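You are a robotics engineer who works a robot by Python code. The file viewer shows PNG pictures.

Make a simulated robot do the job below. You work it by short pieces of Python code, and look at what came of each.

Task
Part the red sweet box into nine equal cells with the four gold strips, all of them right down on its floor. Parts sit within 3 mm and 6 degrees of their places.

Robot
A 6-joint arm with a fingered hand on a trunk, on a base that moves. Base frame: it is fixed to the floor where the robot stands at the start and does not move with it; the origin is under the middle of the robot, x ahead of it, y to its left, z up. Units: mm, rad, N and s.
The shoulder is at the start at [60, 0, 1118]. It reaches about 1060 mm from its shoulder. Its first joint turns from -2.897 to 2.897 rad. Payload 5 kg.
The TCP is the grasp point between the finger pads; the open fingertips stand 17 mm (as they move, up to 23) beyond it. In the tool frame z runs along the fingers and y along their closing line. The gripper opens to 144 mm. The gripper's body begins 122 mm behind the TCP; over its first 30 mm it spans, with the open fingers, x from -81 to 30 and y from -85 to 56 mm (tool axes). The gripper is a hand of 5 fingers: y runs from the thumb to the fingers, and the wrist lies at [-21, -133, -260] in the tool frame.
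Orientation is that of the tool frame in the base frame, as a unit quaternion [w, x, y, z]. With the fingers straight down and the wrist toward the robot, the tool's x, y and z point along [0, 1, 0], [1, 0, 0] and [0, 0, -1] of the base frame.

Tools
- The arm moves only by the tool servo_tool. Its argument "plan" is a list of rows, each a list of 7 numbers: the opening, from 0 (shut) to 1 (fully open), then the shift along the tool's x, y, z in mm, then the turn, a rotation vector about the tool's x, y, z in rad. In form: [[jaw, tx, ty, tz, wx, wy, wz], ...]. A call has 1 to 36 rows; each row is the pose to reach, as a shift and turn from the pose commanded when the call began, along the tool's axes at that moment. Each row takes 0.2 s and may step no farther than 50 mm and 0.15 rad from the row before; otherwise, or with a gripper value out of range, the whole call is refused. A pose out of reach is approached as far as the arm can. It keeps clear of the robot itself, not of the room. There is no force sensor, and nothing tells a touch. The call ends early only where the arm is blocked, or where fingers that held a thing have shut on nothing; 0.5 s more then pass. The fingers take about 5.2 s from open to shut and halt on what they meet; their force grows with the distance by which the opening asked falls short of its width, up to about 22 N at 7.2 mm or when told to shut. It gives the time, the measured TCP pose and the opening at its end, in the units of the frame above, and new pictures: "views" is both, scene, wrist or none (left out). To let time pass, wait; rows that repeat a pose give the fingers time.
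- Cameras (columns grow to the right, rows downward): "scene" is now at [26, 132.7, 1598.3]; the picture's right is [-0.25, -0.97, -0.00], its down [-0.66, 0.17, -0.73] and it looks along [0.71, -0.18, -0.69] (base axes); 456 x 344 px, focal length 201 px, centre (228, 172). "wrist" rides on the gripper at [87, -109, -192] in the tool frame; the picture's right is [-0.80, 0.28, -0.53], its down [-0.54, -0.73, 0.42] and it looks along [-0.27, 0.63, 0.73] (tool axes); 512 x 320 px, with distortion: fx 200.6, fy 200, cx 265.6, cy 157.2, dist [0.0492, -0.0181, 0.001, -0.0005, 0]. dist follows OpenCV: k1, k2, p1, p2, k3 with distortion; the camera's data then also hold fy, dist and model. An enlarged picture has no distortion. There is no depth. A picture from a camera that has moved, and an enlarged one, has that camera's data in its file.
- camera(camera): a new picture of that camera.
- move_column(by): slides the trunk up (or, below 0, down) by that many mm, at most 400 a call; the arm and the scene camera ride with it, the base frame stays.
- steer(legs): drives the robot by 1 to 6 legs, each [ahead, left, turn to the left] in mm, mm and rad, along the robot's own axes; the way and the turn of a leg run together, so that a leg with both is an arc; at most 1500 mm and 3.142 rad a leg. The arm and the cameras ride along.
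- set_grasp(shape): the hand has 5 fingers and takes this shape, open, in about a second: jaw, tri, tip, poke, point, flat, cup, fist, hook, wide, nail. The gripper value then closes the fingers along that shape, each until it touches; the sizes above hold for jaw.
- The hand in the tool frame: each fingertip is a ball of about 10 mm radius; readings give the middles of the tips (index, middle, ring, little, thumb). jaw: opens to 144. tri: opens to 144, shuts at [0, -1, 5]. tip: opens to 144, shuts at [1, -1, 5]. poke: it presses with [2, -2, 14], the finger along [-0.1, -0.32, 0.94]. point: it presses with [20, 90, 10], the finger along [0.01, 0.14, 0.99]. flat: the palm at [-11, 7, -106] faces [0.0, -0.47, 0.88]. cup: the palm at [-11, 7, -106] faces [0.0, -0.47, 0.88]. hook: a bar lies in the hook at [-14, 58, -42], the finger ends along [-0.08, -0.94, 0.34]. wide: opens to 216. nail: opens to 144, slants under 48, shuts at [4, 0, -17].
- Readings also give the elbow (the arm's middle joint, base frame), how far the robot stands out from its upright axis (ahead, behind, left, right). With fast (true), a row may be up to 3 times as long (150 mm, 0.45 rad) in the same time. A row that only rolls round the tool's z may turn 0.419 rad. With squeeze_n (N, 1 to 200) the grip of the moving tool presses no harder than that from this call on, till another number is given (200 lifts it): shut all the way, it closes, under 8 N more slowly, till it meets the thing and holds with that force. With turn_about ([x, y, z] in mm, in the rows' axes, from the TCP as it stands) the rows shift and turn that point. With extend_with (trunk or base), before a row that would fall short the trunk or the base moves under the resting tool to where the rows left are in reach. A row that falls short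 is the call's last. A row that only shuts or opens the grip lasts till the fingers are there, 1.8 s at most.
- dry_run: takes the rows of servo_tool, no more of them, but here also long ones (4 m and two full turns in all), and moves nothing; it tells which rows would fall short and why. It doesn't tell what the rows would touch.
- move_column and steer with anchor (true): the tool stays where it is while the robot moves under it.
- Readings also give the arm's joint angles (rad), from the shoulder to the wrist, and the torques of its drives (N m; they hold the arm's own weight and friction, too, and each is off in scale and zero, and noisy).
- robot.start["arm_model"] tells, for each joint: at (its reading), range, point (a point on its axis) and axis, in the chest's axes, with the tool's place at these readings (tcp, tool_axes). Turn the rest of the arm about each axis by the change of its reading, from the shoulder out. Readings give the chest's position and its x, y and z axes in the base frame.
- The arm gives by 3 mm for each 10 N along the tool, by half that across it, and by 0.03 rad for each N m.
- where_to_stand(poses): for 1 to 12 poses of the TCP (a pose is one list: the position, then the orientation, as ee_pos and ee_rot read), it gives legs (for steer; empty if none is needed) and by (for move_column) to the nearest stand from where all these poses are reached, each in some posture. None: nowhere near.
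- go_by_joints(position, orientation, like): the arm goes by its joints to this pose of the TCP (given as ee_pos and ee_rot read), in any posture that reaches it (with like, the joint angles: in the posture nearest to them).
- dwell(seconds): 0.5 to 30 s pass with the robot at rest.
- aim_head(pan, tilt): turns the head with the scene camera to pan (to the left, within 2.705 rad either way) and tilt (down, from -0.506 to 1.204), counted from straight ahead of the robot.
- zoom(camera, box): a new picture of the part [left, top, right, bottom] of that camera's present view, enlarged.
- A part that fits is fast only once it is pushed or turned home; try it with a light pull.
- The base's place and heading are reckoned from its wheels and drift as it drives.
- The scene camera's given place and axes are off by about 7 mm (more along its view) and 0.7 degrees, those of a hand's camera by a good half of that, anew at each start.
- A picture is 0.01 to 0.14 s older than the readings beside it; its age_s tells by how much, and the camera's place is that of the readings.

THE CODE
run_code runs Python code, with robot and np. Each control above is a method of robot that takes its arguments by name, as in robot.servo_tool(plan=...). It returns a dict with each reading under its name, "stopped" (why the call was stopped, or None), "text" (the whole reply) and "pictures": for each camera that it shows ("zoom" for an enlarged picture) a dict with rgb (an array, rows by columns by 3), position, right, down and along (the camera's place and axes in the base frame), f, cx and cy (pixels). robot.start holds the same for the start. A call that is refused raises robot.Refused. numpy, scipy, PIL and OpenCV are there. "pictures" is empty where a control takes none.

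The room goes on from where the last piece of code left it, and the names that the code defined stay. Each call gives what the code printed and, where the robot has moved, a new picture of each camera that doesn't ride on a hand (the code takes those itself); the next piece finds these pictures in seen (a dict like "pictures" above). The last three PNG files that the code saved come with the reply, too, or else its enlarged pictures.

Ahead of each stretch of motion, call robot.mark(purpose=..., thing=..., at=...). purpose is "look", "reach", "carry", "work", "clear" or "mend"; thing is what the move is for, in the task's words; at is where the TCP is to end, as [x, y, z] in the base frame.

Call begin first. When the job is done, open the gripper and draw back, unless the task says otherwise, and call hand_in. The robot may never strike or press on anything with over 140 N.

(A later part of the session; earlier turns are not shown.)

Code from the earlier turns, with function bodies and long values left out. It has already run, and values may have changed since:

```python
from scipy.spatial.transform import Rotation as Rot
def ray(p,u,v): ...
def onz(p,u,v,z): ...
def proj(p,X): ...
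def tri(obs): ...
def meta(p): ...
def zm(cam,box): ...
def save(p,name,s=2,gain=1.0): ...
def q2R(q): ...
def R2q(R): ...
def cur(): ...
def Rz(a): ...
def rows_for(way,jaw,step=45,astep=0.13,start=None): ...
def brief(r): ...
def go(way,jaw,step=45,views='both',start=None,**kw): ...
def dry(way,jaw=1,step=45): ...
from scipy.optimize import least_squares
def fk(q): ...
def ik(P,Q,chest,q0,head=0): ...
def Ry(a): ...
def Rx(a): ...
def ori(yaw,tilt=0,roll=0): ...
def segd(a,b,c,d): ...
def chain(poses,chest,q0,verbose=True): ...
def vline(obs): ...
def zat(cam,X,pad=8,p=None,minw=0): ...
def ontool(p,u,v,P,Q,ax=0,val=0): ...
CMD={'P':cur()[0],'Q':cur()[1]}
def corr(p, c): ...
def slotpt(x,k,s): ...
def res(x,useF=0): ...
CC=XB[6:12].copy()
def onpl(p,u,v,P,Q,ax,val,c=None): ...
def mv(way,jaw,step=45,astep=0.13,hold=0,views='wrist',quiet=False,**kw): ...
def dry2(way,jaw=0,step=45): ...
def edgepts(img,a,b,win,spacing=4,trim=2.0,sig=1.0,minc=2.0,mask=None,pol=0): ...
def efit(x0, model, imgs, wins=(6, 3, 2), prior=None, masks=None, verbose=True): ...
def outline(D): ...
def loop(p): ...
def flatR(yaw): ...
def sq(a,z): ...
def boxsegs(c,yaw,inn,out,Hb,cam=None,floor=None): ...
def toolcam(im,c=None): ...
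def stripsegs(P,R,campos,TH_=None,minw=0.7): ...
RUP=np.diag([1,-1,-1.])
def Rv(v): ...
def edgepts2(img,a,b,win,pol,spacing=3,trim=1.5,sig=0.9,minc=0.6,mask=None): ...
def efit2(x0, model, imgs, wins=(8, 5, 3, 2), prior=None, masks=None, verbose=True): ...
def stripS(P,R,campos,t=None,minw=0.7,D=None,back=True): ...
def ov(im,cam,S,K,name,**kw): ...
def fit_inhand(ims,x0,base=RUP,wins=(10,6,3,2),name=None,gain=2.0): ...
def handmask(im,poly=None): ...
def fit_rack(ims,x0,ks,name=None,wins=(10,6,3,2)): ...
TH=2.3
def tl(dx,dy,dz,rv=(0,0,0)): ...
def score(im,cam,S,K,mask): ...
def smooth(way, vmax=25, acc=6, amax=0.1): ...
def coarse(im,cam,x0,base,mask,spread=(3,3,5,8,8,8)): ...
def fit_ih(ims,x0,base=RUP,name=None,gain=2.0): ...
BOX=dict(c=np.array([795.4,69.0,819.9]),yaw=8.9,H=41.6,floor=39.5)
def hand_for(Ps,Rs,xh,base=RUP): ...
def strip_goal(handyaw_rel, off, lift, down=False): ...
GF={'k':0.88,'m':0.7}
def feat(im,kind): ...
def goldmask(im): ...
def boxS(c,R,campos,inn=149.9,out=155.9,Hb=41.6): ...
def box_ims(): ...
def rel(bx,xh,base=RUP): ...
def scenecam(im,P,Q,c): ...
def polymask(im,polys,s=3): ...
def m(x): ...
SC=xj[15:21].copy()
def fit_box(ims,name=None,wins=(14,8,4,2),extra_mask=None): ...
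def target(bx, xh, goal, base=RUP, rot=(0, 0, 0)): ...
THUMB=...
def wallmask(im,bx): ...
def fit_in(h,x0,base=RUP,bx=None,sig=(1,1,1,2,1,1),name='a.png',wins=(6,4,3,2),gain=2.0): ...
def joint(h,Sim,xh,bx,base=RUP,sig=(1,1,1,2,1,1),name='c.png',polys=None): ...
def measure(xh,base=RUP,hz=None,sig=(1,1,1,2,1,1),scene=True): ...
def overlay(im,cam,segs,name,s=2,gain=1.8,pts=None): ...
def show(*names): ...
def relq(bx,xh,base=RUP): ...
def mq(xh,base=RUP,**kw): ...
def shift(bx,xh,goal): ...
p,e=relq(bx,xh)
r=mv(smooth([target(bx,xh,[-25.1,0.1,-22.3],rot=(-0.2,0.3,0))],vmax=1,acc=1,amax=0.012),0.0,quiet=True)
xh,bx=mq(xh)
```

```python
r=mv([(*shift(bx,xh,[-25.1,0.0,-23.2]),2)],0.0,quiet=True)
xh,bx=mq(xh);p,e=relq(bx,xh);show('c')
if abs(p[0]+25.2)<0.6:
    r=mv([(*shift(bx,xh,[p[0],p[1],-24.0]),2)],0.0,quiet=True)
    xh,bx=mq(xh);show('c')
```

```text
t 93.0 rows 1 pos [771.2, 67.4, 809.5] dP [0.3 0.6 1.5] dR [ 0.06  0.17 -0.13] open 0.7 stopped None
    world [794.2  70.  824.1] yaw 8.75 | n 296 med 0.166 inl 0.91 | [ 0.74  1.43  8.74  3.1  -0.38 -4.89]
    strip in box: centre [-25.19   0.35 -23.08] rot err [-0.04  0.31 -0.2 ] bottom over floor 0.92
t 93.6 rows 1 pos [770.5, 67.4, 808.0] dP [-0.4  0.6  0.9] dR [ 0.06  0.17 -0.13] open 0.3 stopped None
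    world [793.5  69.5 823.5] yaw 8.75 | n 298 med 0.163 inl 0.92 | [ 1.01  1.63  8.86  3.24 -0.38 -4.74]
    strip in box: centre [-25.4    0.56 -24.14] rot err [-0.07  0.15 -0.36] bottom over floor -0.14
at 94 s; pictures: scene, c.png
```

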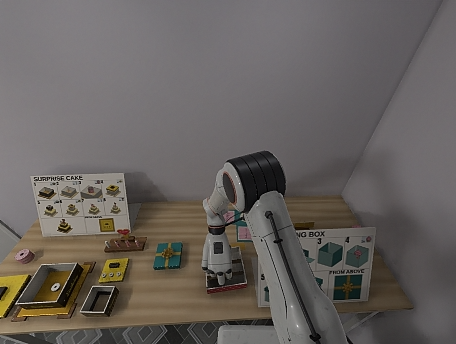

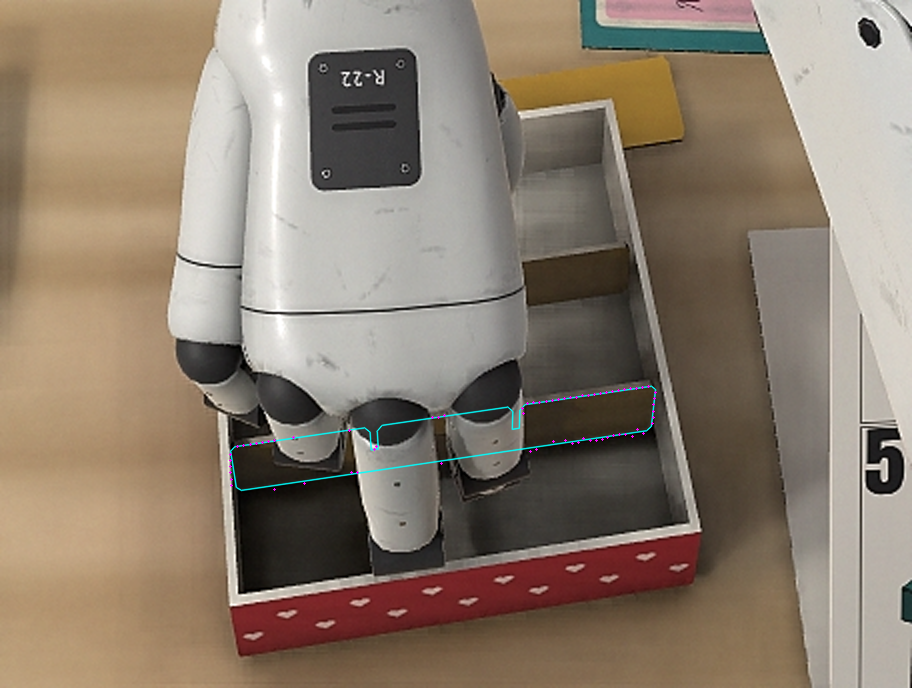

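```python
robot.mark(purpose='clear',thing='third gold strip',at=(CMD['P']+[0,0,50]).round().tolist())
r=mv([(CMD['P'],CMD['Q'])],0.09);print(r['fingertips'])
xh,bx=mq(xh);show('b','c')
```

```text
t 95.1 rows 1 pos [770.6, 67.6, 807.6] dP [-0.3  0.8  0.5] dR [0.06 0.17 0.03] open 13.9 stopped None
  idx [13.1, 16.6, 5.5] thumb [-0.5, -17.3, 4.2] q [-0.414, 0.803, 0.0, 1.812, -0.182, 1.428, 2.93] tq [-2.65, -27.63, 0.81, -6.72, 0.44, 2.37, 0.17]
[[13.1, 16.6, 5.5], [-12.2, 16.5, 5.9], [-35.1, -10.2, -81.0], [-51.3, -10.9, -90.7], [-0.5, -17.3, 4.2]]
    world [791.2  69.5 823.6] yaw 9.04 | n 306 med 0.121 inl 0.92 | [ 1.19  3.96  8.46  3.21 -0.37 -4.88]
    strip in box: centre [-25.33   0.54 -24.05] rot err [-0.04  0.22 -0.34] bottom over floor -0.05
at 95 s; pictures: scene, b.png, c.png
```

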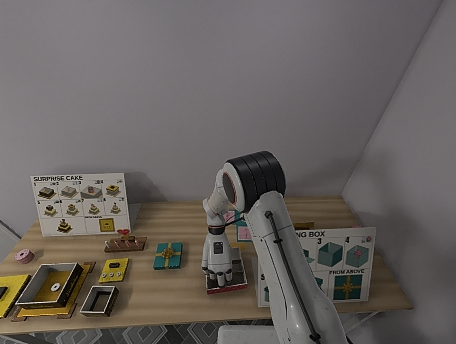

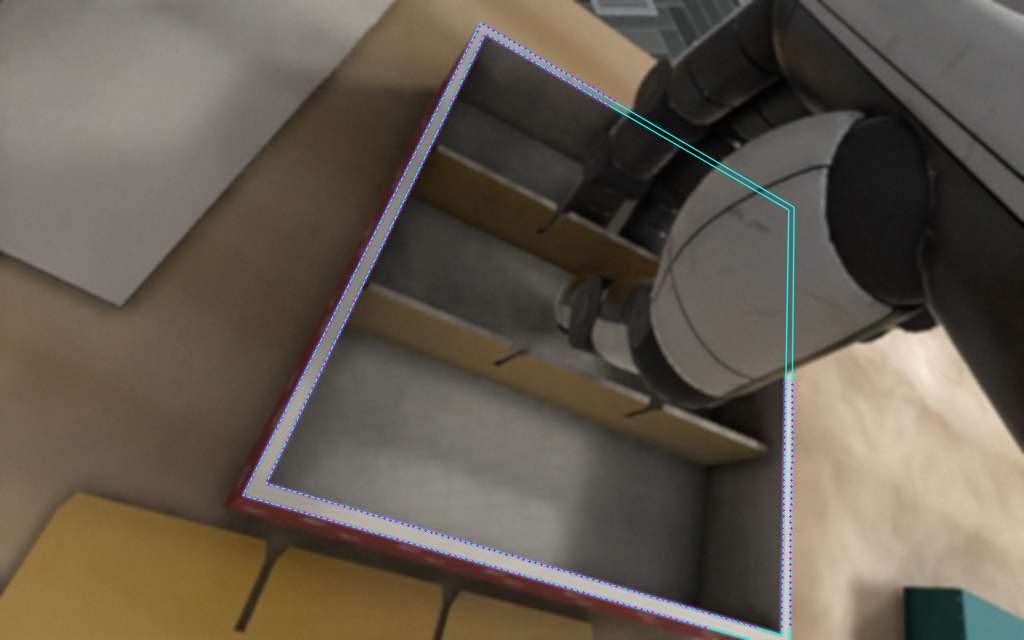

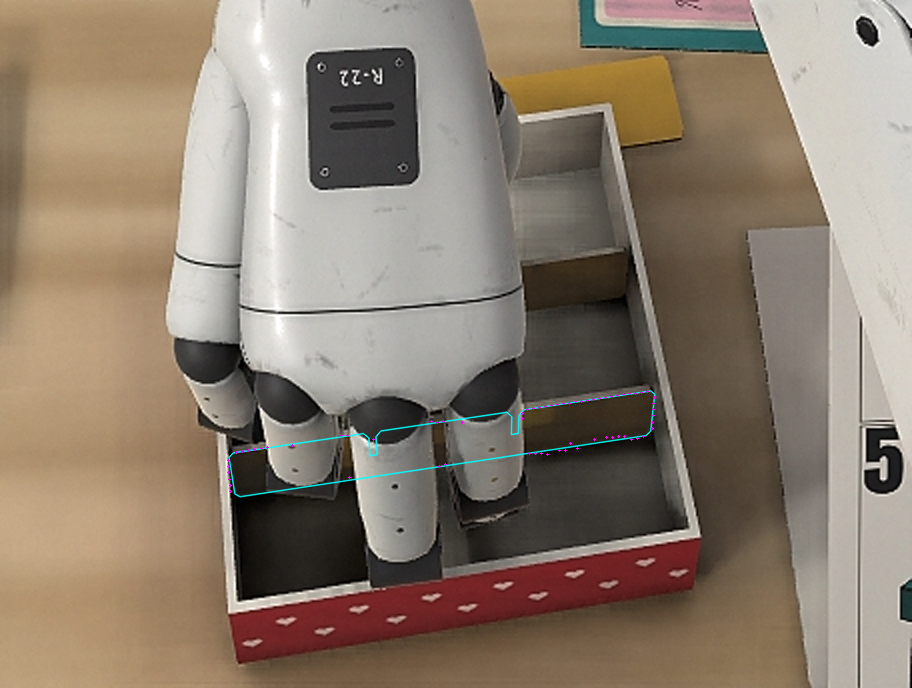

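```python
BOX['c']=np.array([791.6,69.0,823.1]);BOX['yaw']=9.1
P0=CMD['P'].copy()
r=mv([(P0+[-0.2,0,4],CMD['Q'],2),(P0+[-2,0,14],CMD['Q'],5),(P0+[-2,0,34],CMD['Q'],10),(P0+[0,0,48],CMD['Q'],10)],0.09,quiet=True)
RLOW=np.array([[0,1,0],[-1,0,0],[0,0,1.]]).T   # strip along box y, slots up
def fit_placed(items,bx,scene=False):
    # items: list of (centre in box frame, R in box frame)
    P,Q=cur();res=[]
    for c0,R0_ in items:
        ims=[]
        for s in (-1,1):
            X=np.array([[s*75,0,18],[s*75,0,-18],[0,0,18],[0,0,-18]])@R0_.T+c0
            ims.append(zat('wrist',(X@bx[1].T+bx[0])@Q.T+P,pad=8,p=corr(robot.camera(camera='wrist')['pictures']['wrist'],CC)))
        cams=[toolcam(i) for i in ims];mk=[handmask(i)|wallmask(i,bx) for i in ims]
        def m(x):
            S,K=stripS(bx[0]+bx[1]@x[:3],bx[1]@Rv(x[3:])@R0_,cams[0]['position']);return [(c,S,K) for c in cams]
        x0=np.r_[c0,0,0,0];x=efit2(x0,m,ims,wins=(6,4,2),masks=mk,prior=lambda x:(x-x0)/np.array([2,2,1,2,2,2]))
        print('placed',x.round(2));res.append(x);ov(ims[0],*m(x)[0],'a.png',pts=efit2.data[0][1])
    return res
def getbox():
    B=zat('wrist',np.vstack([sq(80,0),sq(80,-44)])@Rz(BOX['yaw']).T+BOX['c'],pad=8);getbox.B=B
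    return fit_box([B]+box_ims(),'b.png')
bx=getbox()
LOW=fit_placed([(np.array([24.4,0,-24.]),RLOW),(np.array([-25.3,0.5,-24.]),RLOW)],bx);show('b')
```

```text
t 97.6 rows 10 pos [772.3, 68.1, 854.9] dP [ 1.4  1.3 -0.2] dR [0.22 0.18 0.03] open 13.1 stopped None
n 2629 med 0.117 inl 1.0
box [ -0.59 -20.36  31.3   -0.14  -0.23  -0.06   3.17] world [790.9  69.6 822.6] yaw 9.04
n 784 med 0.243 inl 0.88
placed [ 24.21  -0.13 -24.52   0.01  -0.01   0.03]
n 478 med 0.2 inl 0.97
placed [-25.68   0.7  -24.69  -0.12   0.07  -0.27]
at 98 s; pictures: scene, b.png
```

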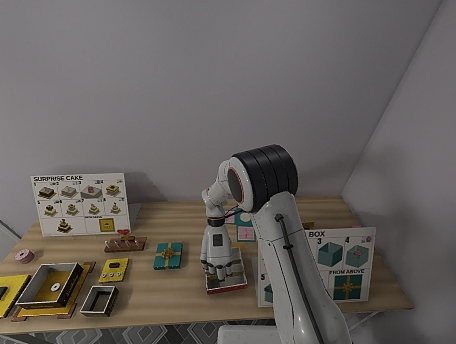

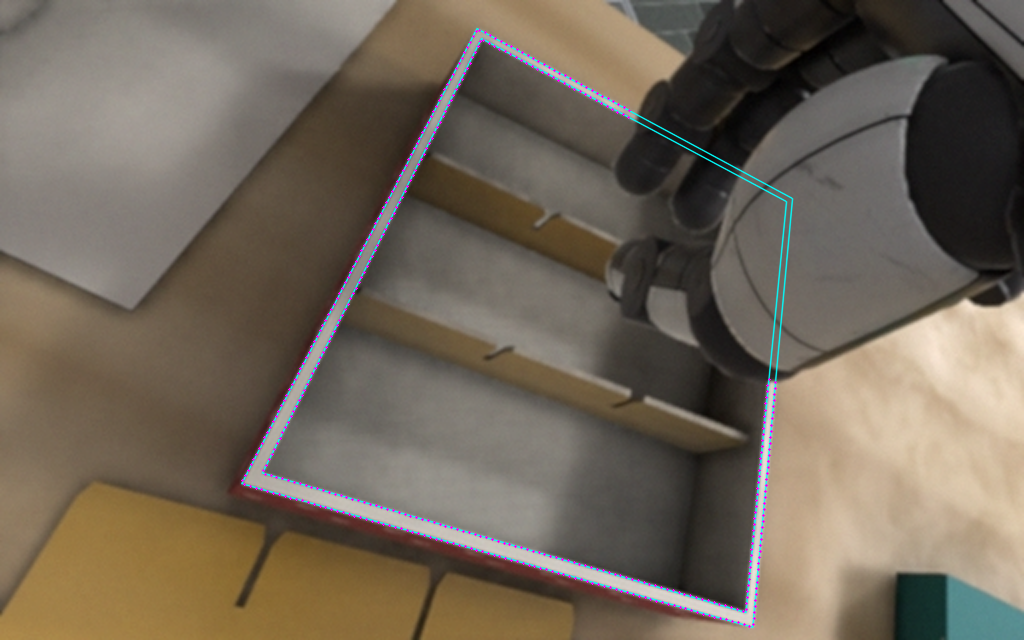

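```python
G=Rv([3,0,-5]);gp=np.array([0,1.8,4.5]);ZT=778.0
def hp(Pp,Qp): Q=Qp@G.T;return np.array(Pp,float)-Q@gp,Q
S4=np.array([1008.9,-298.1,800.5]);ey=Rz(3.3)@np.array([0,1.,0])
Pp4=S4+51.5*ey+[0,0,0.6]
def hphi(phi): 
    f=np.radians(phi);return max(125.9*np.cos(f)+14.4*np.sin(f),124.3*np.cos(f)+17.4*np.sin(f))
poses=[('s',CMD['P'],CMD['Q']),('mid',[930,-20,880],ori(-177,10)),('pre',*hp(Pp4+[0,12,45],ori(-176.7,42))),('pick',*hp(Pp4,ori(-176.7,42))),
('lift',*hp(Pp4+[0,20,60],ori(-176.7,40))),('sw1',*hp([985,-80,935],ori(-176.7,0))),('sw2',*hp([965,120,935],ori(-176.7,-45))),('sw3',*hp([960,260,ZT+hphi(27)],ori(-176.7,-75))),
('p50',*hp([962,205,ZT+hphi(50)],ori(-176.7,-50))),('p75',*hp([964,165,ZT+hphi(75)],ori(-176.7,15))),('up',*hp([940,150,890],ori(-150,0))),('box',*hp([838,102,850],ori(-81,0))),('box2',*hp([846,53,815],ori(-81,0)))]
chain(poses,np.array(r['chest position']),r['joint angles'])
def drylong(poses,jaw=0.1):
    P0,Q0=CMD['P'],CMD['Q']
    rows=[[jaw]+list(map(float,Q0.T@(np.array(P)-P0)))+list(map(float,Rot.from_matrix(Q0.T@Q).as_rotvec())) for P,Q in poses]
    print(robot.dry_run(plan=rows)['text'].split('\nfingertips')[0])
drylong([p[1:] for p in poses[1:]])
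```

```text
s        [-0.42  0.69  0.    1.85 -0.22  1.51  2.92] err 0.0 card 188 LOS [101, 103] wrist [ 915.  102. 1108.]
mid      [-0.25  0.9   0.    1.37 -0.61  1.86  2.82] err 0.0 card 194 LOS [69, 122] wrist [1060.   53. 1133.]
pre      [-0.09  1.29  0.    0.89 -1.25  2.19  2.88] err 0.0 card 162 LOS [19, 144] wrist [1146.  -48. 1031.]
pick     [-0.07  1.4   0.    0.81 -1.23  2.14  2.9 ] err 0.0 card 127 LOS [23, 146] wrist [1146.  -60.  986.]
lift     [-0.09  1.25  0.    0.92 -1.23  2.2   2.85] err 0.0 card 136 LOS [14, 144] wrist [1146.  -46. 1052.]
sw1      [-0.07  0.97  0.    1.08 -0.74  2.24  2.42] err 0.0 card 199 LOS [76, 148] wrist [1134.  -63. 1192.]
sw2      [-0.09  1.05  0.    1.12 -0.16  2.27  2.  ] err 0.0 card 229 LOS [167, 144] wrist [1125.  -47. 1123.]
sw3      [-0.19  1.39  0.    0.87  0.13  2.44  1.63] err 0.0 card 126 LOS [217, 126] wrist [1124.   23.  972.]
p50      [-0.19  1.22  0.    1.    0.04  2.16  2.05] err 0.0 card 137 LOS [182, 128] wrist [1123.   23. 1043.]
p75      [-0.49  1.52  0.    0.35 -0.92  2.6   2.7 ] err 0.0 card 161 LOS [55, 65] wrist [1110.  249. 1073.]
up       [-0.5   1.09  0.    0.97 -0.75  2.23  2.41] err 0.0 card 191 LOS [70, 78] wrist [1066.  233. 1147.]
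box      [-0.77  0.68  0.    1.88 -0.95  1.35  2.28] err 0.0 card 293 LOS [40, 49] wrist [ 806.  249. 1107.]
box2     [-0.69  0.72  0.    1.95 -0.99  1.22  2.36] err 0.0 card 248 LOS [39, 61] wrist [ 814.  200. 1072.]
every row is in reach
at 98 s; pictures: scene
```

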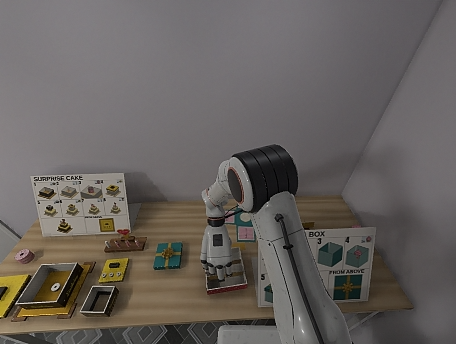

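```python
Ppick,Qpick=hp(Pp4,ori(-176.7,42))
robot.mark(purpose='reach',thing='fourth gold strip',at=Ppick.round().tolist())
r=mv(smooth([(CMD['P']+[25,-10,22],CMD['Q']),([930,-40,885],ori(-176,10)),hp(Pp4+[0,40,62],ori(-176.7,40)),hp(Pp4+[0,16,48],ori(-176.7,42))],vmax=42,acc=12,amax=0.12),0.09)
def pred_tool(Pw,Rw,base=RUP):
    p=CMD['Q'].T@(np.array(Pw)-CMD['P']);R=CMD['Q'].T@Rw;return np.r_[p,np.degrees(Rot.from_matrix(R@base.T).as_rotvec())]
def zstrip(x,base=RUP,pad=10,part=(-75,75)):
    p=toolcam(robot.camera(camera='wrist')['pictures']['wrist'])
    X=np.array([[a,0,b] for a in part for b in (-18,18)])@(Rv(x[3:6])@base).T+x[:3]
    return zat('wrist',X,pad=pad,p=p)
xp=pred_tool(S4,ori(-176.7)@RUP);print(xp)
h=zstrip(xp);GF.update(k=0.78,m=0.55)
xs=fit_in(h,xp,sig=(3,3,3,5,1,3),wins=(12,8,5,3,2));show('a')
save(r['pictures']['wrist'],'b.png',2,1.5)
```

```text
t 101.1 rows 13 pos [1008.0, -226.2, 853.0] dP [0.2 1.6 0.5] dR [-0.24  0.05  0.31] open 13.1 stopped None
  idx [13.1, 16.6, 5.5] thumb [-0.5, -17.3, 4.2] q [-0.094, 1.29, 0.0, 0.89, -1.255, 2.201, 2.871] tq [-3.11, -37.48, 0.95, -10.62, -1.23, 0.75, 0.04]
[ 17.451  -3.067  85.662   1.032 -41.963  -5.874]
n 99 med 0.724 inl 0.47
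[ 22.69  -3.82  82.79  -2.88 -39.85  -9.05] sd [0.2  0.32 0.84 0.15 0.22 0.08]
at 101 s; pictures: scene, a.png, b.png
```

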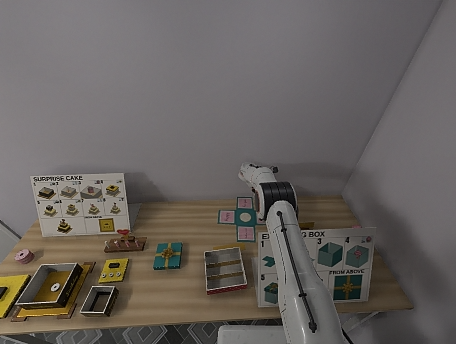

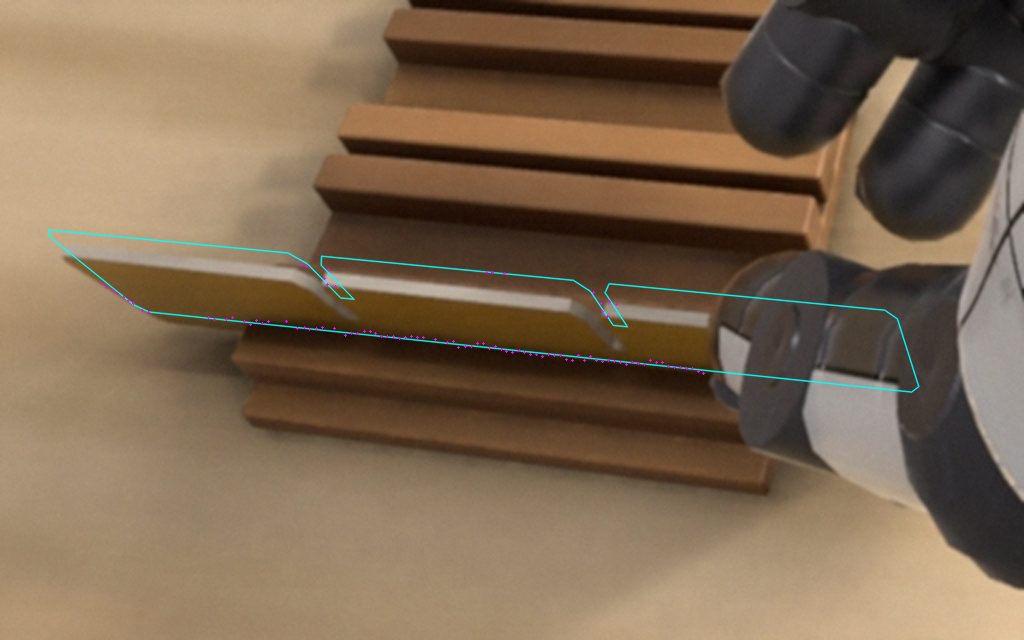

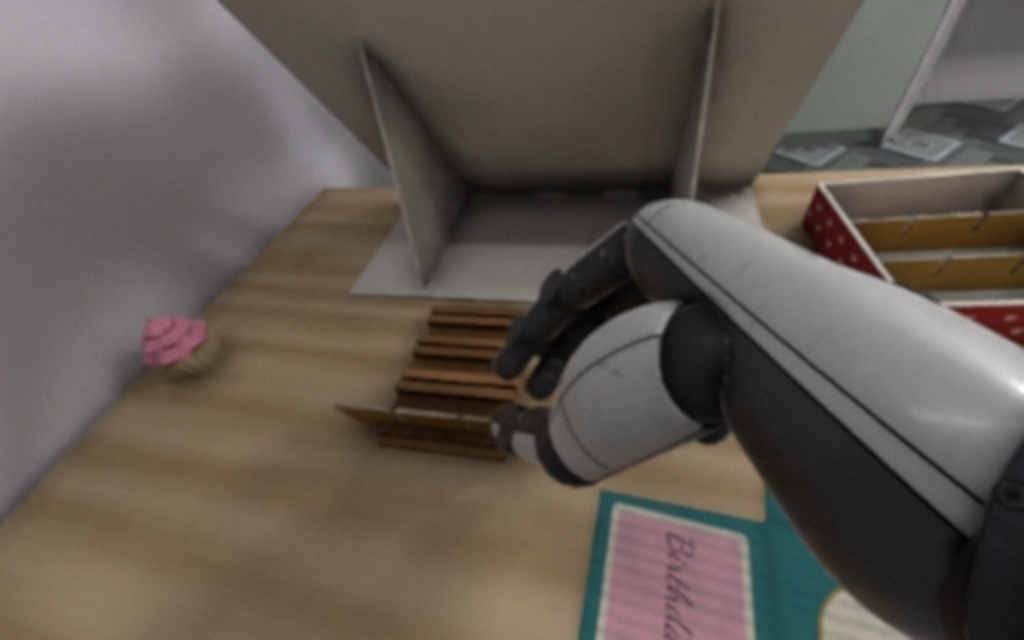

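```python
def pnp(h,pts,x0,base=RUP,s=2,sig=(5,5,5,10,2,5)):
    cam=toolcam(h);x0=np.array(x0,float)
    def f(x):
        R=Rv(x[3:6])@base;sg=np.sign((R.T@(cam['position']-x[:3]))[1])
        X=np.array([[a,sg*TH/2,b] for (a,b),_ in pts])@R.T+x[:3]
        return np.r_[(proj(cam,X)-np.array([uv for _,uv in pts])/s).ravel(),(x-x0)/np.array(sig)]
    s_=least_squares(f,x0);print('pnp',s_.x.round(2),np.abs(s_.fun[:-6]).max().round(1));return s_.x
def fit_in(h,x0,base=RUP,bx=None,sig=(1,1,1,2,1,1),name='a.png',wins=(6,4,3,2),gain=2.0,polys=None,back=False):
    cam=toolcam(h);mk=handmask(h,THUMB)
    if bx is not None: mk=mk|wallmask(h,bx)
    if polys: mk=mk|polymask(h,polys,2)
    def m(x): return [(cam,*stripS(x[:3],Rv(x[3:6])@base,cam['position'],back=back))]
    x=efit2(x0,m,[h],wins=wins,masks=[mk],prior=lambda x:(x-np.array(x0))/np.array(sig))
    ov(h,*m(x)[0],name,gain=gain,pts=efit2.data[0][1]);print(x.round(2),'sd',efit2.sd.round(2));return x
x1=pnp(h,[((72.8,18),(66,257)),((25,-0.4),(350,317)),((-25,-0.4),(618,348)),((-22,18),(571,310)),((-28,18),(608,317)),((28,18),(296,279)),((72.8,-18),(168,322))],xp)
xs=fit_in(h,x1,sig=(3,3,3,5,2,3),wins=(4,3,2),polys=[[(240,318),(720,355),(720,420),(240,380)]],back=True);show('a')
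Pw=CMD['P']+CMD['Q']@xs[:3];Rw=CMD['Q']@Rv(xs[3:6])@RUP;print(Pw,Rw,'bottom centre',Pw-18*Rw[:,2],'top at pinch',Pw+Rw@[-51.5,0,18],'bottom at pinch',Pw+Rw@[-51.5,0,-18],Pp4)
```

```text
pnp [ 18.58  -3.44  91.68  -6.44 -40.07  -9.48] 2.6
n 255 med 0.133 inl 0.96
[ 19.07  -4.44  89.47  -7.09 -40.84  -9.37] sd [0.14 0.27 0.75 0.08 0.2  0.07]
[1010.148 -301.907  798.775] [[ 0.064  0.987  0.15 ]
 [-0.998  0.062  0.019]
 [ 0.01  -0.151  0.988]] bottom centre [1007.446 -302.256  780.982] top at pinch [1009.53  -250.169  816.066] bottom at pinch [1004.127 -250.865  780.481] [1005.935 -246.685  801.1  ]
at 101 s; pictures: a.png
```

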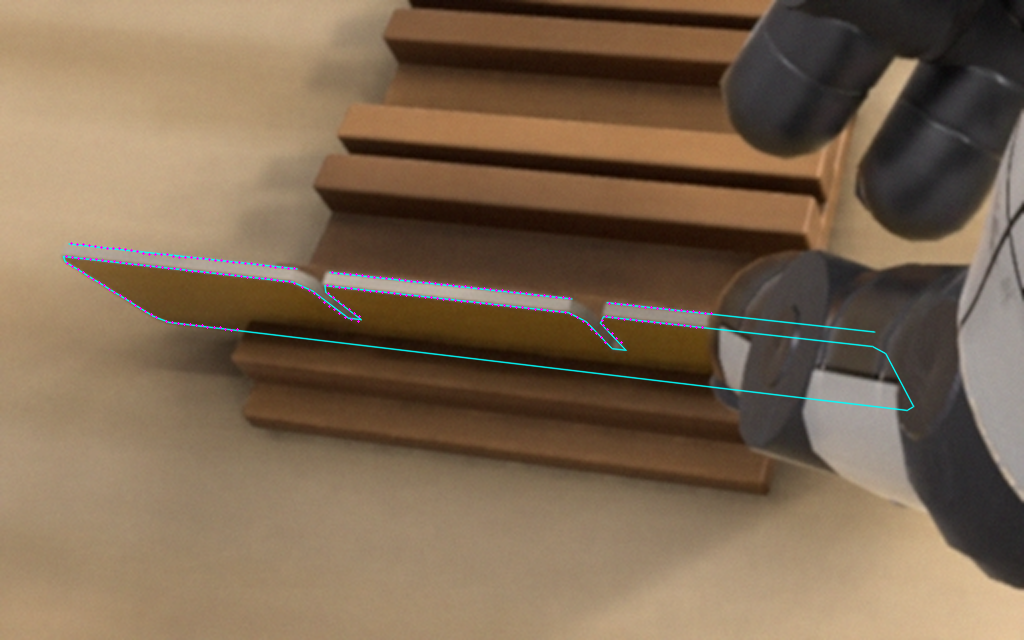

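```python
cam=toolcam(h)
for uv in [(785,95),(921,181)]:
    X=ontool(cam,uv[0]/2,uv[1]/2,np.zeros(3),np.eye(3),1,17.9);print(X,31*((X-cam['position'])@cam['along'])/cam['f'])
gp=np.array([-1,1.7,6.3])
Pq=Pw+Rw@[-51.5,0,0.3];Pq[2]+=0.8;Pq[0]+=0.4;Pq[1]+=0.3;print(Pq)
Qp=ori(-176.5,42)
r=mv([(*hp(Pq+[1.5,8,32],Qp),14),(*hp(Pq+[1,3,12],Qp),8),(*hp(Pq+[-0.5,0,3],Qp),4)],0.09)
xp=pred_tool(Pw,Rw);h=zstrip(xp,part=(-60,75))
xs=fit_in(h,xp,sig=(2,2,2,2,1,1),wins=(8,5,3,2),polys=[(proj(toolcam(h),np.array([[55,0,-9],[-55,0,-9],[-55,0,-30],[55,0,-30]])@(Rv(xp[3:])@RUP).T+xp[:3])*2).tolist()],back=True);show('a')
def pinch_at(x,base=RUP):
    R=Rv(x[3:6])@base;return [(R.T@(gp+[d,0,0]-x[:3])).round(1) for d in (12.7,0,-12.7)]
print(pinch_at(xs))
```

```text
[11.617 17.9    9.238] 9.235580461920607
[-14.2   17.9    9.61] 9.499685970002199
[1007.274 -250.211  799.37 ]
t 103.0 rows 8 pos [1007.5, -243.2, 809.1] dP [-1.   3.6  1.3] dR [-0.24 -0.01 -0.04] open 13.1 stopped None
  idx [13.1, 16.6, 5.5] thumb [-0.5, -17.3, 4.2] q [-0.07, 1.396, 0.0, 0.805, -1.244, 2.159, 2.889] tq [-2.82, -36.32, 1.54, -11.63, -1.21, 0.82, 0.04]
n 358 med 0.138 inl 0.97
[ 36.59  -3.61  42.23  -7.26 -41.46  -9.22] sd [0.07 0.19 0.42 0.07 0.12 0.06]
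[array([-42.9,  -2.6,   9.7]), array([-52.3,  -0.2,   1.4]), array([-61.6,   2.2,  -6.8])]
at 103 s; pictures: scene, a.png
```

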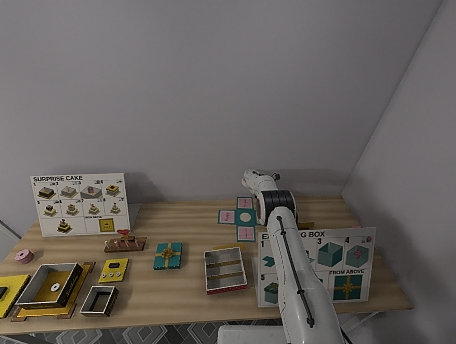

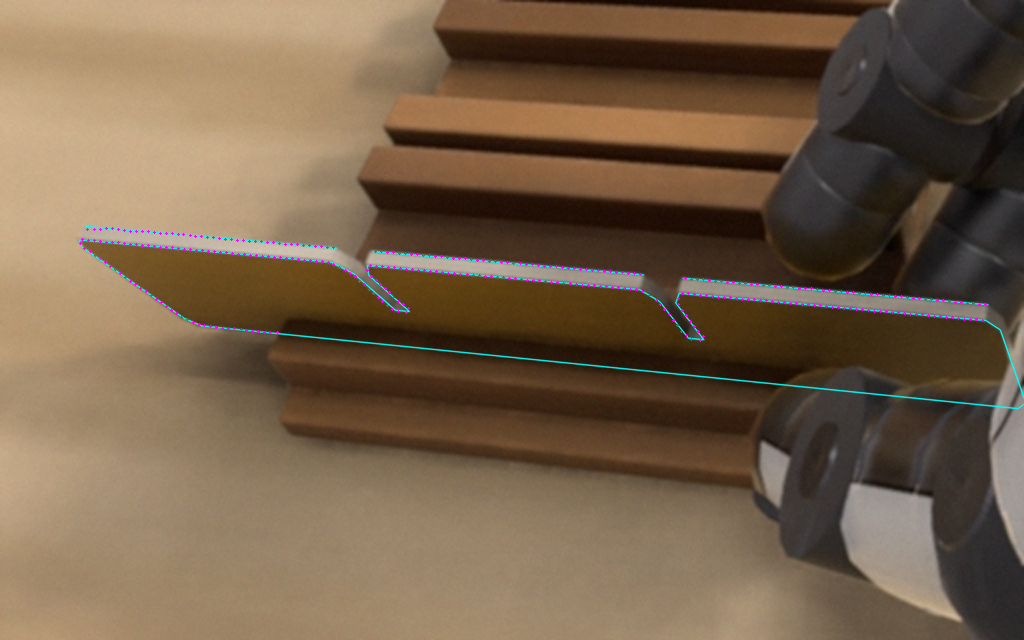

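```python
gp=np.array([-1.4,1.7,7.5])
r=mv([(CMD['P']+[-1.7,-0.1,0],CMD['Q'],None,0.09),(CMD['P']+[-1.7,-0.1,0],CMD['Q'],None,0.0)],0.0,hold=2,squeeze_n=8);print(r['fingertips'])
xp=np.r_[xs[:3]+[0,1.7,0],np.degrees(Rot.from_matrix(G@Ry(-42)).as_rotvec())]
h=zstrip(xp,part=(-60,75));xs=fit_in(h,coarse(h,toolcam(h),xp,RUP,handmask(h,THUMB),spread=(1,2,1,4,1,4)),sig=(2,2,2,2,1,1),wins=(8,5,3,2),polys=[(proj(toolcam(h),np.array([[55,0,-9],[-55,0,-9],[-55,0,-30],[55,0,-30]])@(Rv(xp[3:])@RUP).T+xp[:3])*2).tolist()],back=True,name='b.png');print(pinch_at(xs))
robot.mark(purpose='carry',thing='fourth gold strip',at=[957,220,905])
r=mv([(CMD['P']+[0,0,9],CMD['Q'],2.3),(CMD['P']+[0,0,19],CMD['Q'],5),(CMD['P']+[0,4,32],CMD['Q'],7)],0.0);print(r['fingertips'])
h=zstrip(xs,pad=16,part=(-60,75));xs=fit_in(h,coarse(h,toolcam(h),xs,RUP,handmask(h,THUMB)),sig=(3,3,3,5,5,5),wins=(8,5,3,2));print(pinch_at(xs));show('a','b')
```

```text
t 104.8 rows 4 pos [1007.3, -243.8, 809.6] dP [0.5 3.1 1.8] dR [-0.05  0.11 -0.17] open 3.1 stopped None
  idx [12.3, 8.9, 4.8] thumb [1.6, -9.3, 3.4] q [-0.068, 1.391, 0.0, 0.817, -1.239, 2.15, 2.896] tq [-3.91, -36.01, 1.42, -12.27, -1.17, 0.25, -0.13]
[[12.3, 8.9, 4.8], [-12.2, 14.9, 7.0], [-34.4, -9.3, -89.9], [-51.5, -9.2, -98.4], [1.6, -9.3, 3.4]]
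n 369 med 0.148 inl 0.95
[ 35.59  -3.26  40.93   1.7  -42.27  -7.04] sd [0.06 0.16 0.35 0.07 0.1  0.06]
[array([-40.8,  -0.1,   8.3]), array([-50.1,   1.2,  -0.2]), array([-59.4,   2.5,  -8.8])]
t 106.8 rows 8 pos [1008.0, -241.5, 839.3] dP [ 1.2  1.4 -0.5] dR [-0.16 -0.03  0.14] open 3.4 stopped None
  idx [12.3, 8.9, 4.8] thumb [0.9, -10.0, 3.7] q [-0.073, 1.309, 0.0, 0.887, -1.244, 2.162, 2.885] tq [-2.64, -36.38, 0.8, -11.3, -1.42, 0.99, -0.03]
[[12.3, 8.9, 4.8], [-13.5, 10.7, 4.2], [-35.9, -6.1, -93.0], [-53.1, -7.1, -100.1], [0.9, -10.0, 3.7]]
n 278 med 0.104 inl 0.97
[ 33.5   -3.75  42.83   2.45 -45.56  -6.79] sd [0.07 0.17 0.39 0.08 0.1  0.04]
[array([-41.1,  -0.5,   8.8]), array([-50. ,   0.7,  -0.2]), array([-58.8,   1.8,  -9.3])]
at 107 s; pictures: scene, a.png, b.png
```

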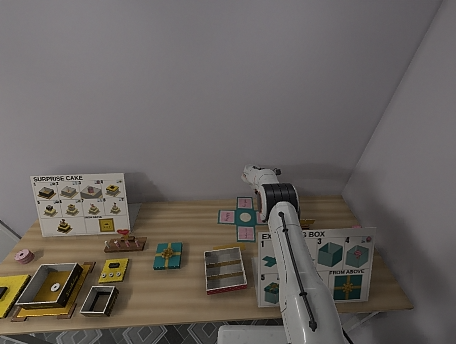

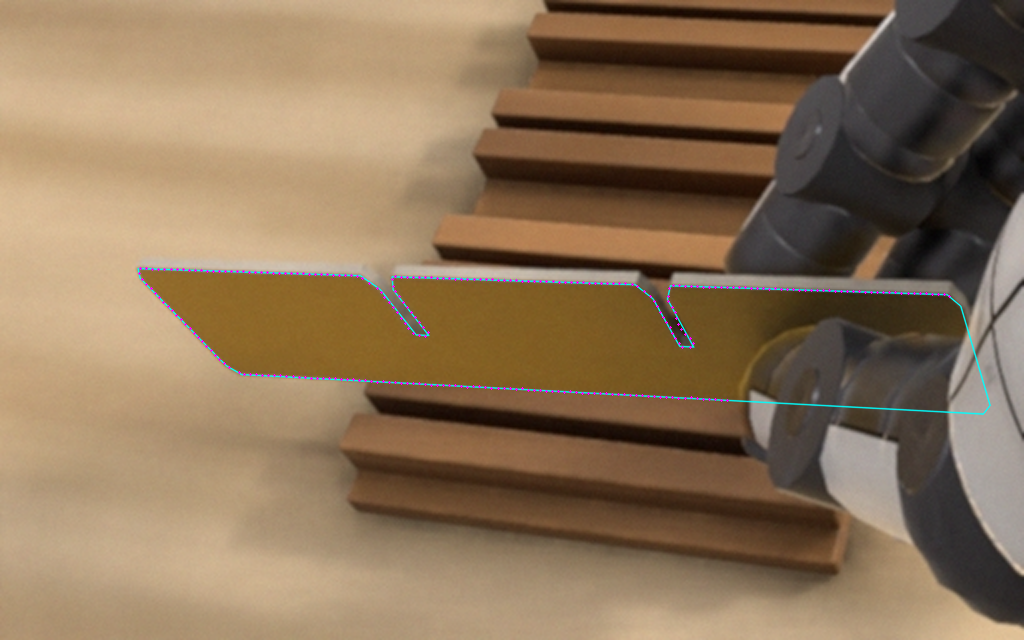

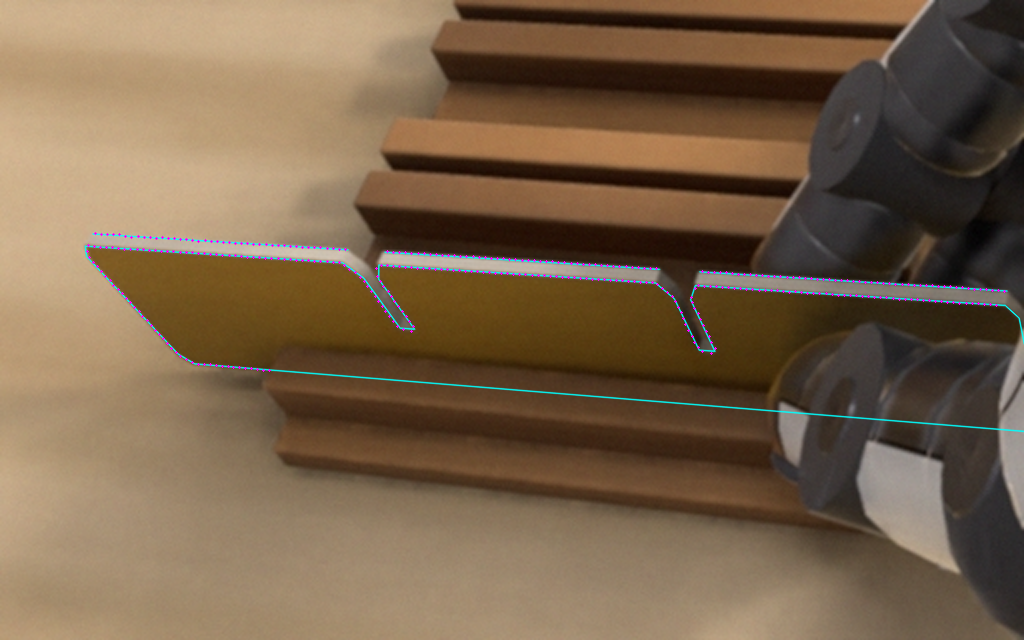

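```python
def decomp(x):
    R=Rv(x[3:6]);n=R[:,1];ax=np.cross([0,1,0],n);Gm=Rot.from_rotvec(ax/np.linalg.norm(ax)*np.arcsin(np.linalg.norm(ax))).as_matrix()
    th=-np.degrees(Rot.from_matrix(Gm.T@R).as_rotvec()[1]);return Gm,th
G,th=decomp(xs);print(np.degrees(Rot.from_matrix(G).as_rotvec()),th)
def hphi(phi,a=124.4,b=18.2):
    f=np.radians(phi);return max(a*np.cos(f)+(b-3)*np.sin(f),(a-1.6)*np.cos(f)+b*np.sin(f))
YL=-176.5;eyl=Rz(3.5)@np.array([0,1.,0])
Ps=np.array([958,225,ZT+hphi(27.6)+12])
way=smooth([hp([1003,-215,885],ori(YL,34)),hp([985,-70,935],ori(YL,-8)),hp([968,100,940],ori(YL,-48)),hp(Ps+[1,-25,12],ori(YL,-69)),hp(Ps,ori(YL,-72))],vmax=24,acc=6,amax=0.1)
assert dry2(way)
r=mv(way,0.0,views='both');print(r['fingertips'])
h=zstrip(xs,pad=18,part=(-60,75));xs=fit_in(h,coarse(h,toolcam(h),xs,RUP,handmask(h,THUMB)),sig=(3,3,3,5,5,5),wins=(8,5,3,2));print(pinch_at(xs),decomp(xs)[1]);show('a')
save(r['pictures']['wrist'],'b.png',2,1.5)
```

```text
[ 4.762  0.    -5.172] 45.61663034587659
26 every row is in reach
t 112.5 rows 26 pos [961.8, 221.2, 906.7] dP [ 1.2  3.5 -1.4] dR [-0.17  0.08 -0.01] open 0.1 stopped None
  idx [12.3, 7.7, 6.1] thumb [0.5, -9.7, 4.5] q [-0.152, 1.351, 0.0, 0.888, 0.003, 2.51, 1.593] tq [-2.72, -37.3, 1.31, -11.71, 2.28, 3.28, 0.41]
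[[12.3, 7.7, 6.1], [-11.4, 12.0, 6.4], [-35.9, -6.1, -93.0], [-52.5, -8.1, -100.3], [0.5, -9.7, 4.5]]
n 244 med 0.256 inl 0.81
[ 34.28  -5.69  42.08   1.81 -43.39  -9.62] sd [0.09 0.19 0.44 0.09 0.12 0.05]
[array([-41.2,  -1. ,   9.1]), array([-50.2,   0.8,   0.4]), array([-59.3,   2.6,  -8.3])] 43.490234652107986
at 112 s; pictures: scene, a.png, b.png
```

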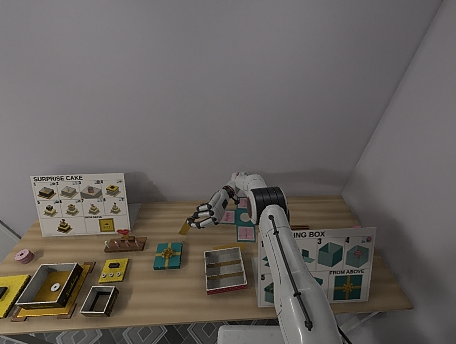

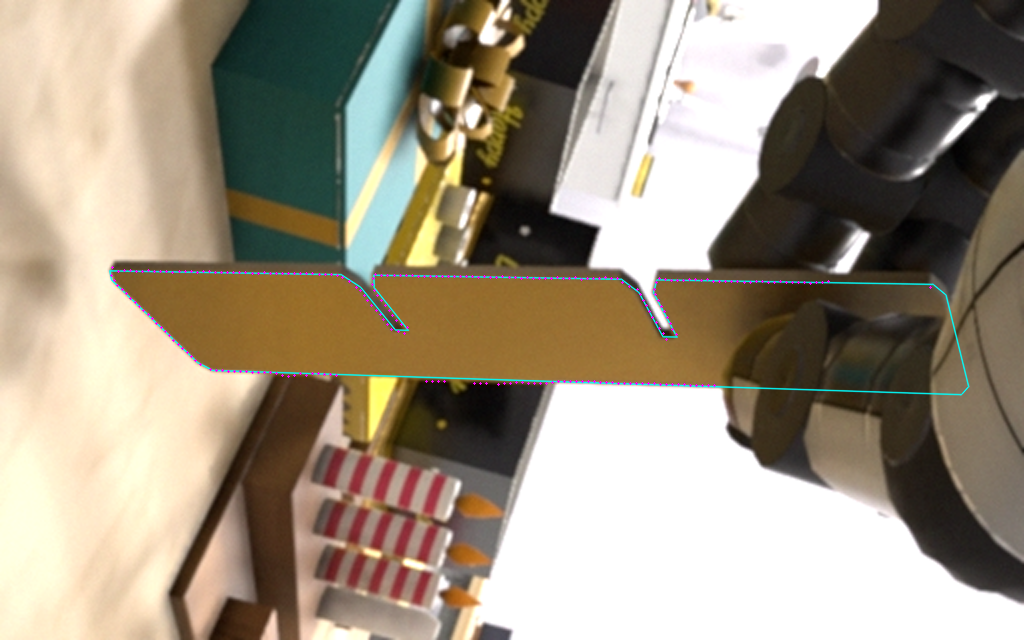

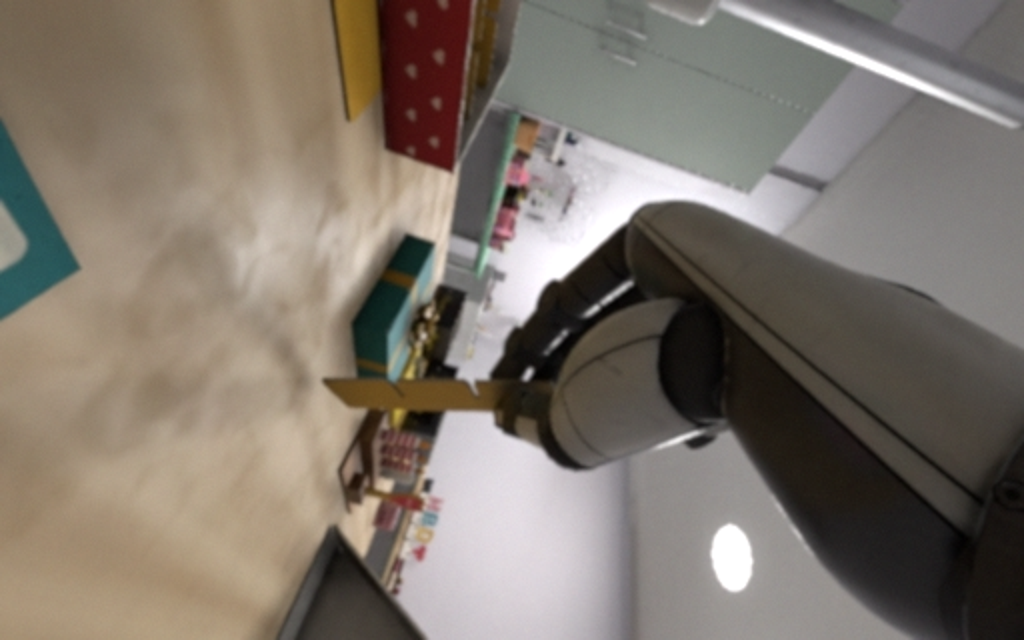

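```python
G,th=decomp(xs);print(np.degrees(Rot.from_matrix(G).as_rotvec()),th)
def lever(phi): f=np.radians(phi);return 124.4*np.sin(f)-15.2*np.cos(f)
Pc=np.array([958,225,0.])-eyl*38
def piv(phi,al): 
    P=Pc-eyl*1.2*(lever(phi)-lever(25.5));P[2]=ZT+1.5+hphi(phi);return hp(P,ori(YL,al))
robot.mark(purpose='work',thing='fourth gold strip',at=piv(75,15)[0].round().tolist())
way=[(*piv(25.5,-72),8)]+[(*piv(f,-72+(f-25.5)*0.25),20) for f in np.linspace(27.5,42,7)]
assert dry2(way)
r=mv(way,0.0,views='both');print(r['fingertips'])
def predpiv(xs,thnew):
    Gm,t0=decomp(xs);Rn=Gm@Ry(-thnew);c=gp+Rn@Rv(xs[3:6]).T@(xs[:3]-gp);return np.r_[c,np.degrees(Rot.from_matrix(Rn).as_rotvec())]
xp=predpiv(xs,90+42-67.9)
h=zstrip(xp,pad=18,part=(-60,75));xs=fit_in(h,coarse(h,toolcam(h),xp,RUP,handmask(h,THUMB)),sig=(3,3,3,5,5,5),wins=(8,5,3,2));print(pinch_at(xs),decomp(xs)[1],np.degrees(Rot.from_matrix(decomp(xs)[0]).as_rotvec()));show('a')
```

```text
[ 5.125  0.    -8.067] 43.490234652107986
12 every row is in reach
t 115.5 rows 12 pos [965.7, 142.6, 883.7] dP [ 0.4  1.3 -0.4] dR [-0.07  0.16  0.07] open 0.2 stopped None
  idx [12.3, 7.7, 6.1] thumb [0.5, -10.0, 4.2] q [-0.047, 1.381, 0.0, 0.867, -0.194, 2.623, 1.52] tq [-2.8, -36.71, 1.15, -10.44, 1.81, 3.12, 0.33]
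[[12.3, 7.7, 6.1], [-11.4, 12.0, 6.4], [-36.6, -5.6, -92.2], [-52.5, -8.1, -100.3], [0.5, -10.0, 4.2]]
n 248 med 0.211 inl 0.83
[ 20.28  -4.77  50.97   1.28 -63.51  -9.12] sd [0.09 0.15 0.35 0.08 0.07 0.05]
[array([-43.5,  -1.1,  11. ]), array([-49. ,   0.4,  -0.3]), array([-54.5,   1.9, -11.6])] 63.641263422930564 [ 5.6    0.    -6.718]
at 116 s; pictures: scene, a.png
```

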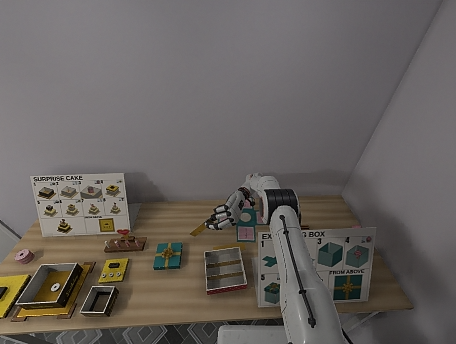

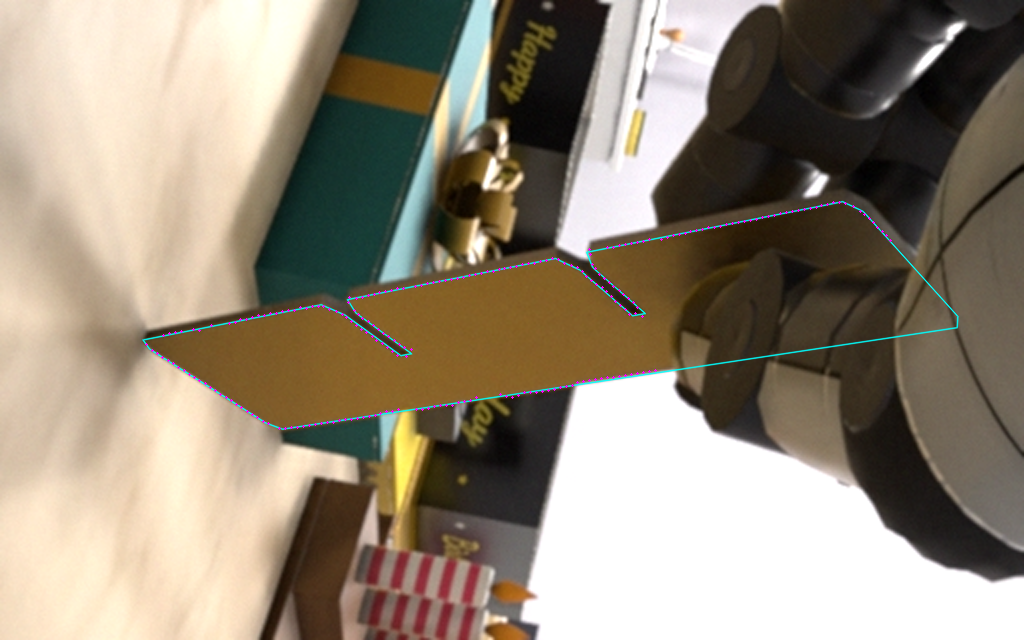

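```python
def check_piv(xs,thn):
    xp=predpiv(xs,thn);h=zstrip(xp,pad=14)
    xs=fit_in(h,coarse(h,toolcam(h),xp,RUP,handmask(h,THUMB),spread=(2,2,2,4,4,4)),sig=(2,2,2,4,4,4),wins=(8,5,3,2));print(pinch_at(xs),decomp(xs)[1],np.degrees(Rot.from_matrix(decomp(xs)[0]).as_rotvec()));show('a');return xs
way=[(*piv(f,a),20) for f,a in zip(np.linspace(42,54,9)[1:],np.linspace(-67.9,-52,9)[1:])]
assert dry2(way)
r=mv(way,0.0);print(r['fingertips'])
xs=check_piv(xs,91.5)
```

```text
8 every row is in reach
t 117.6 rows 8 pos [966.9, 120.4, 868.7] dP [ 0.2  2.1 -0.9] dR [-0.02  0.17  0.17] open 0.3 stopped None
  idx [12.0, 9.1, 6.4] thumb [1.7, -8.9, 4.0] q [-0.063, 1.285, 0.0, 0.935, -0.168, 2.388, 1.857] tq [-3.05, -36.44, 0.97, -11.12, 1.73, 2.96, 0.34]
[[12.0, 9.1, 6.4], [-11.4, 12.0, 6.4], [-36.6, -5.6, -92.2], [-52.5, -8.1, -100.3], [1.7, -8.9, 4.0]]
n 224 med 0.35 inl 0.75
[ -0.91  -2.46  53.13  -0.89 -90.51  -8.34] sd [0.1  0.15 0.33 0.07 0.03 0.07]
[array([-46. ,  -1.6,  11.4]), array([-45.8,  -0.3,  -1.2]), array([-45.6,   1. , -13.9])] 90.65355186325918 [ 4.769  0.    -5.836]
at 118 s; pictures: scene, a.png
```

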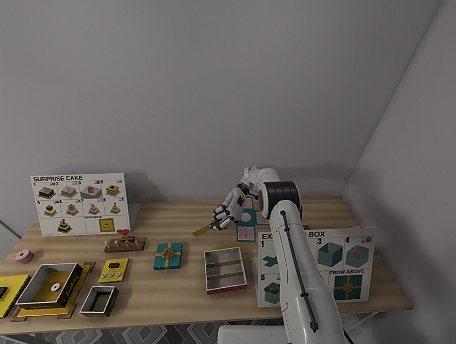

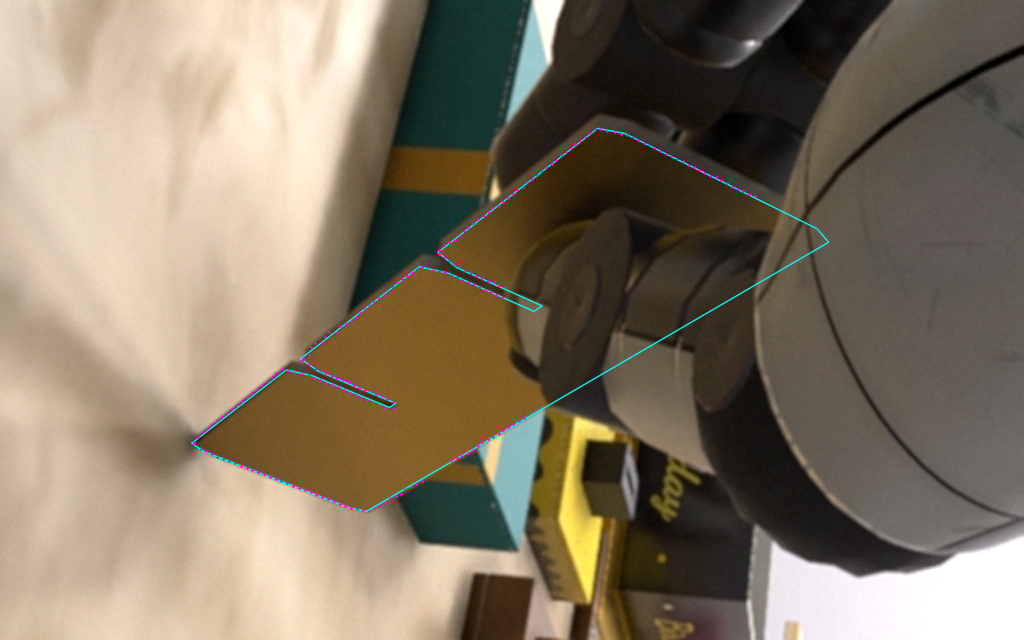

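```python
gpiv=gp+[5.7,-0.6,0]
def predpiv(xs,thnew):
    Gm,t0=decomp(xs);Rn=Gm@Ry(-thnew);c=gpiv+Rn@Rv(xs[3:6]).T@(xs[:3]-gpiv);return np.r_[c,np.degrees(Rot.from_matrix(Rn).as_rotvec())]
G=Rv([5,0,-6.5])
def piv(phi,al,a=120,b=19): 
    P=Pc-eyl*1.2*(lever(phi)-lever(25.5));P[2]=ZT+1.5+hphi(phi,a,b);return hp(P,ori(YL,al))
n=13
way=[(*piv(f,al,a,b),20) for f,al,a,b in zip(*[np.linspace(u,v,n+1)[1:] for u,v in [(53,68),(-52,-17),(120,116),(19,17.3)]])]
assert dry2(way)
r=mv(way,0.0);print(r['fingertips'])
xs=check_piv(xs,141)
P,Q=cur()
def stripcorners(x,base=RUP): return np.array([[a,0,b] for a in (-75,75) for b in (-18,18)])@(Rv(x[3:6])@base).T+x[:3]
def zscene(Xtool,pad=8):
    P,Q=cur();return zat('scene',Xtool@Q.T+P,pad=pad,p=corr(robot.camera(camera='scene')['pictures']['scene'],SC))
Sg=zscene(stripcorners(xs));sc=scenecam(Sg,P,Q,SC);ov(Sg,sc,*stripS(xs[:3],Rv(xs[3:])@RUP,sc['position']),'c.png');show('c')
```

```text
13 every row is in reach
t 120.4 rows 13 pos [967.9, 101.4, 845.2] dP [0.1 1.5 0.3] dR [-0.28 -0.17 -0.05] open 1.7 stopped None
  idx [11.4, 8.6, 5.3] thumb [0.1, -10.7, 3.1] q [-0.216, 1.173, 0.0, 0.981, -0.316, 2.096, 2.489] tq [-3.11, -37.04, 1.1, -11.65, 1.0, 2.34, 0.25]
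[[11.4, 8.6, 5.3], [-11.4, 12.0, 6.4], [-36.6, -5.6, -92.2], [-52.5, -8.1, -100.3], [0.1, -10.7, 3.1]]
n 91 med 0.108 inl 0.99
[ -36.7     4.     35.66   -6.14 -138.54  -10.31] sd [0.14 0.16 0.3  0.05 0.04 0.15]
[array([-54.7,  -0.9,  10.4]), array([-45.2,   0.7,   2.2]), array([-35.6,   2.3,  -6. ])] 138.9177560353306 [ 5.795  0.    -7.241]
at 120 s; pictures: scene, a.png, c.png
```

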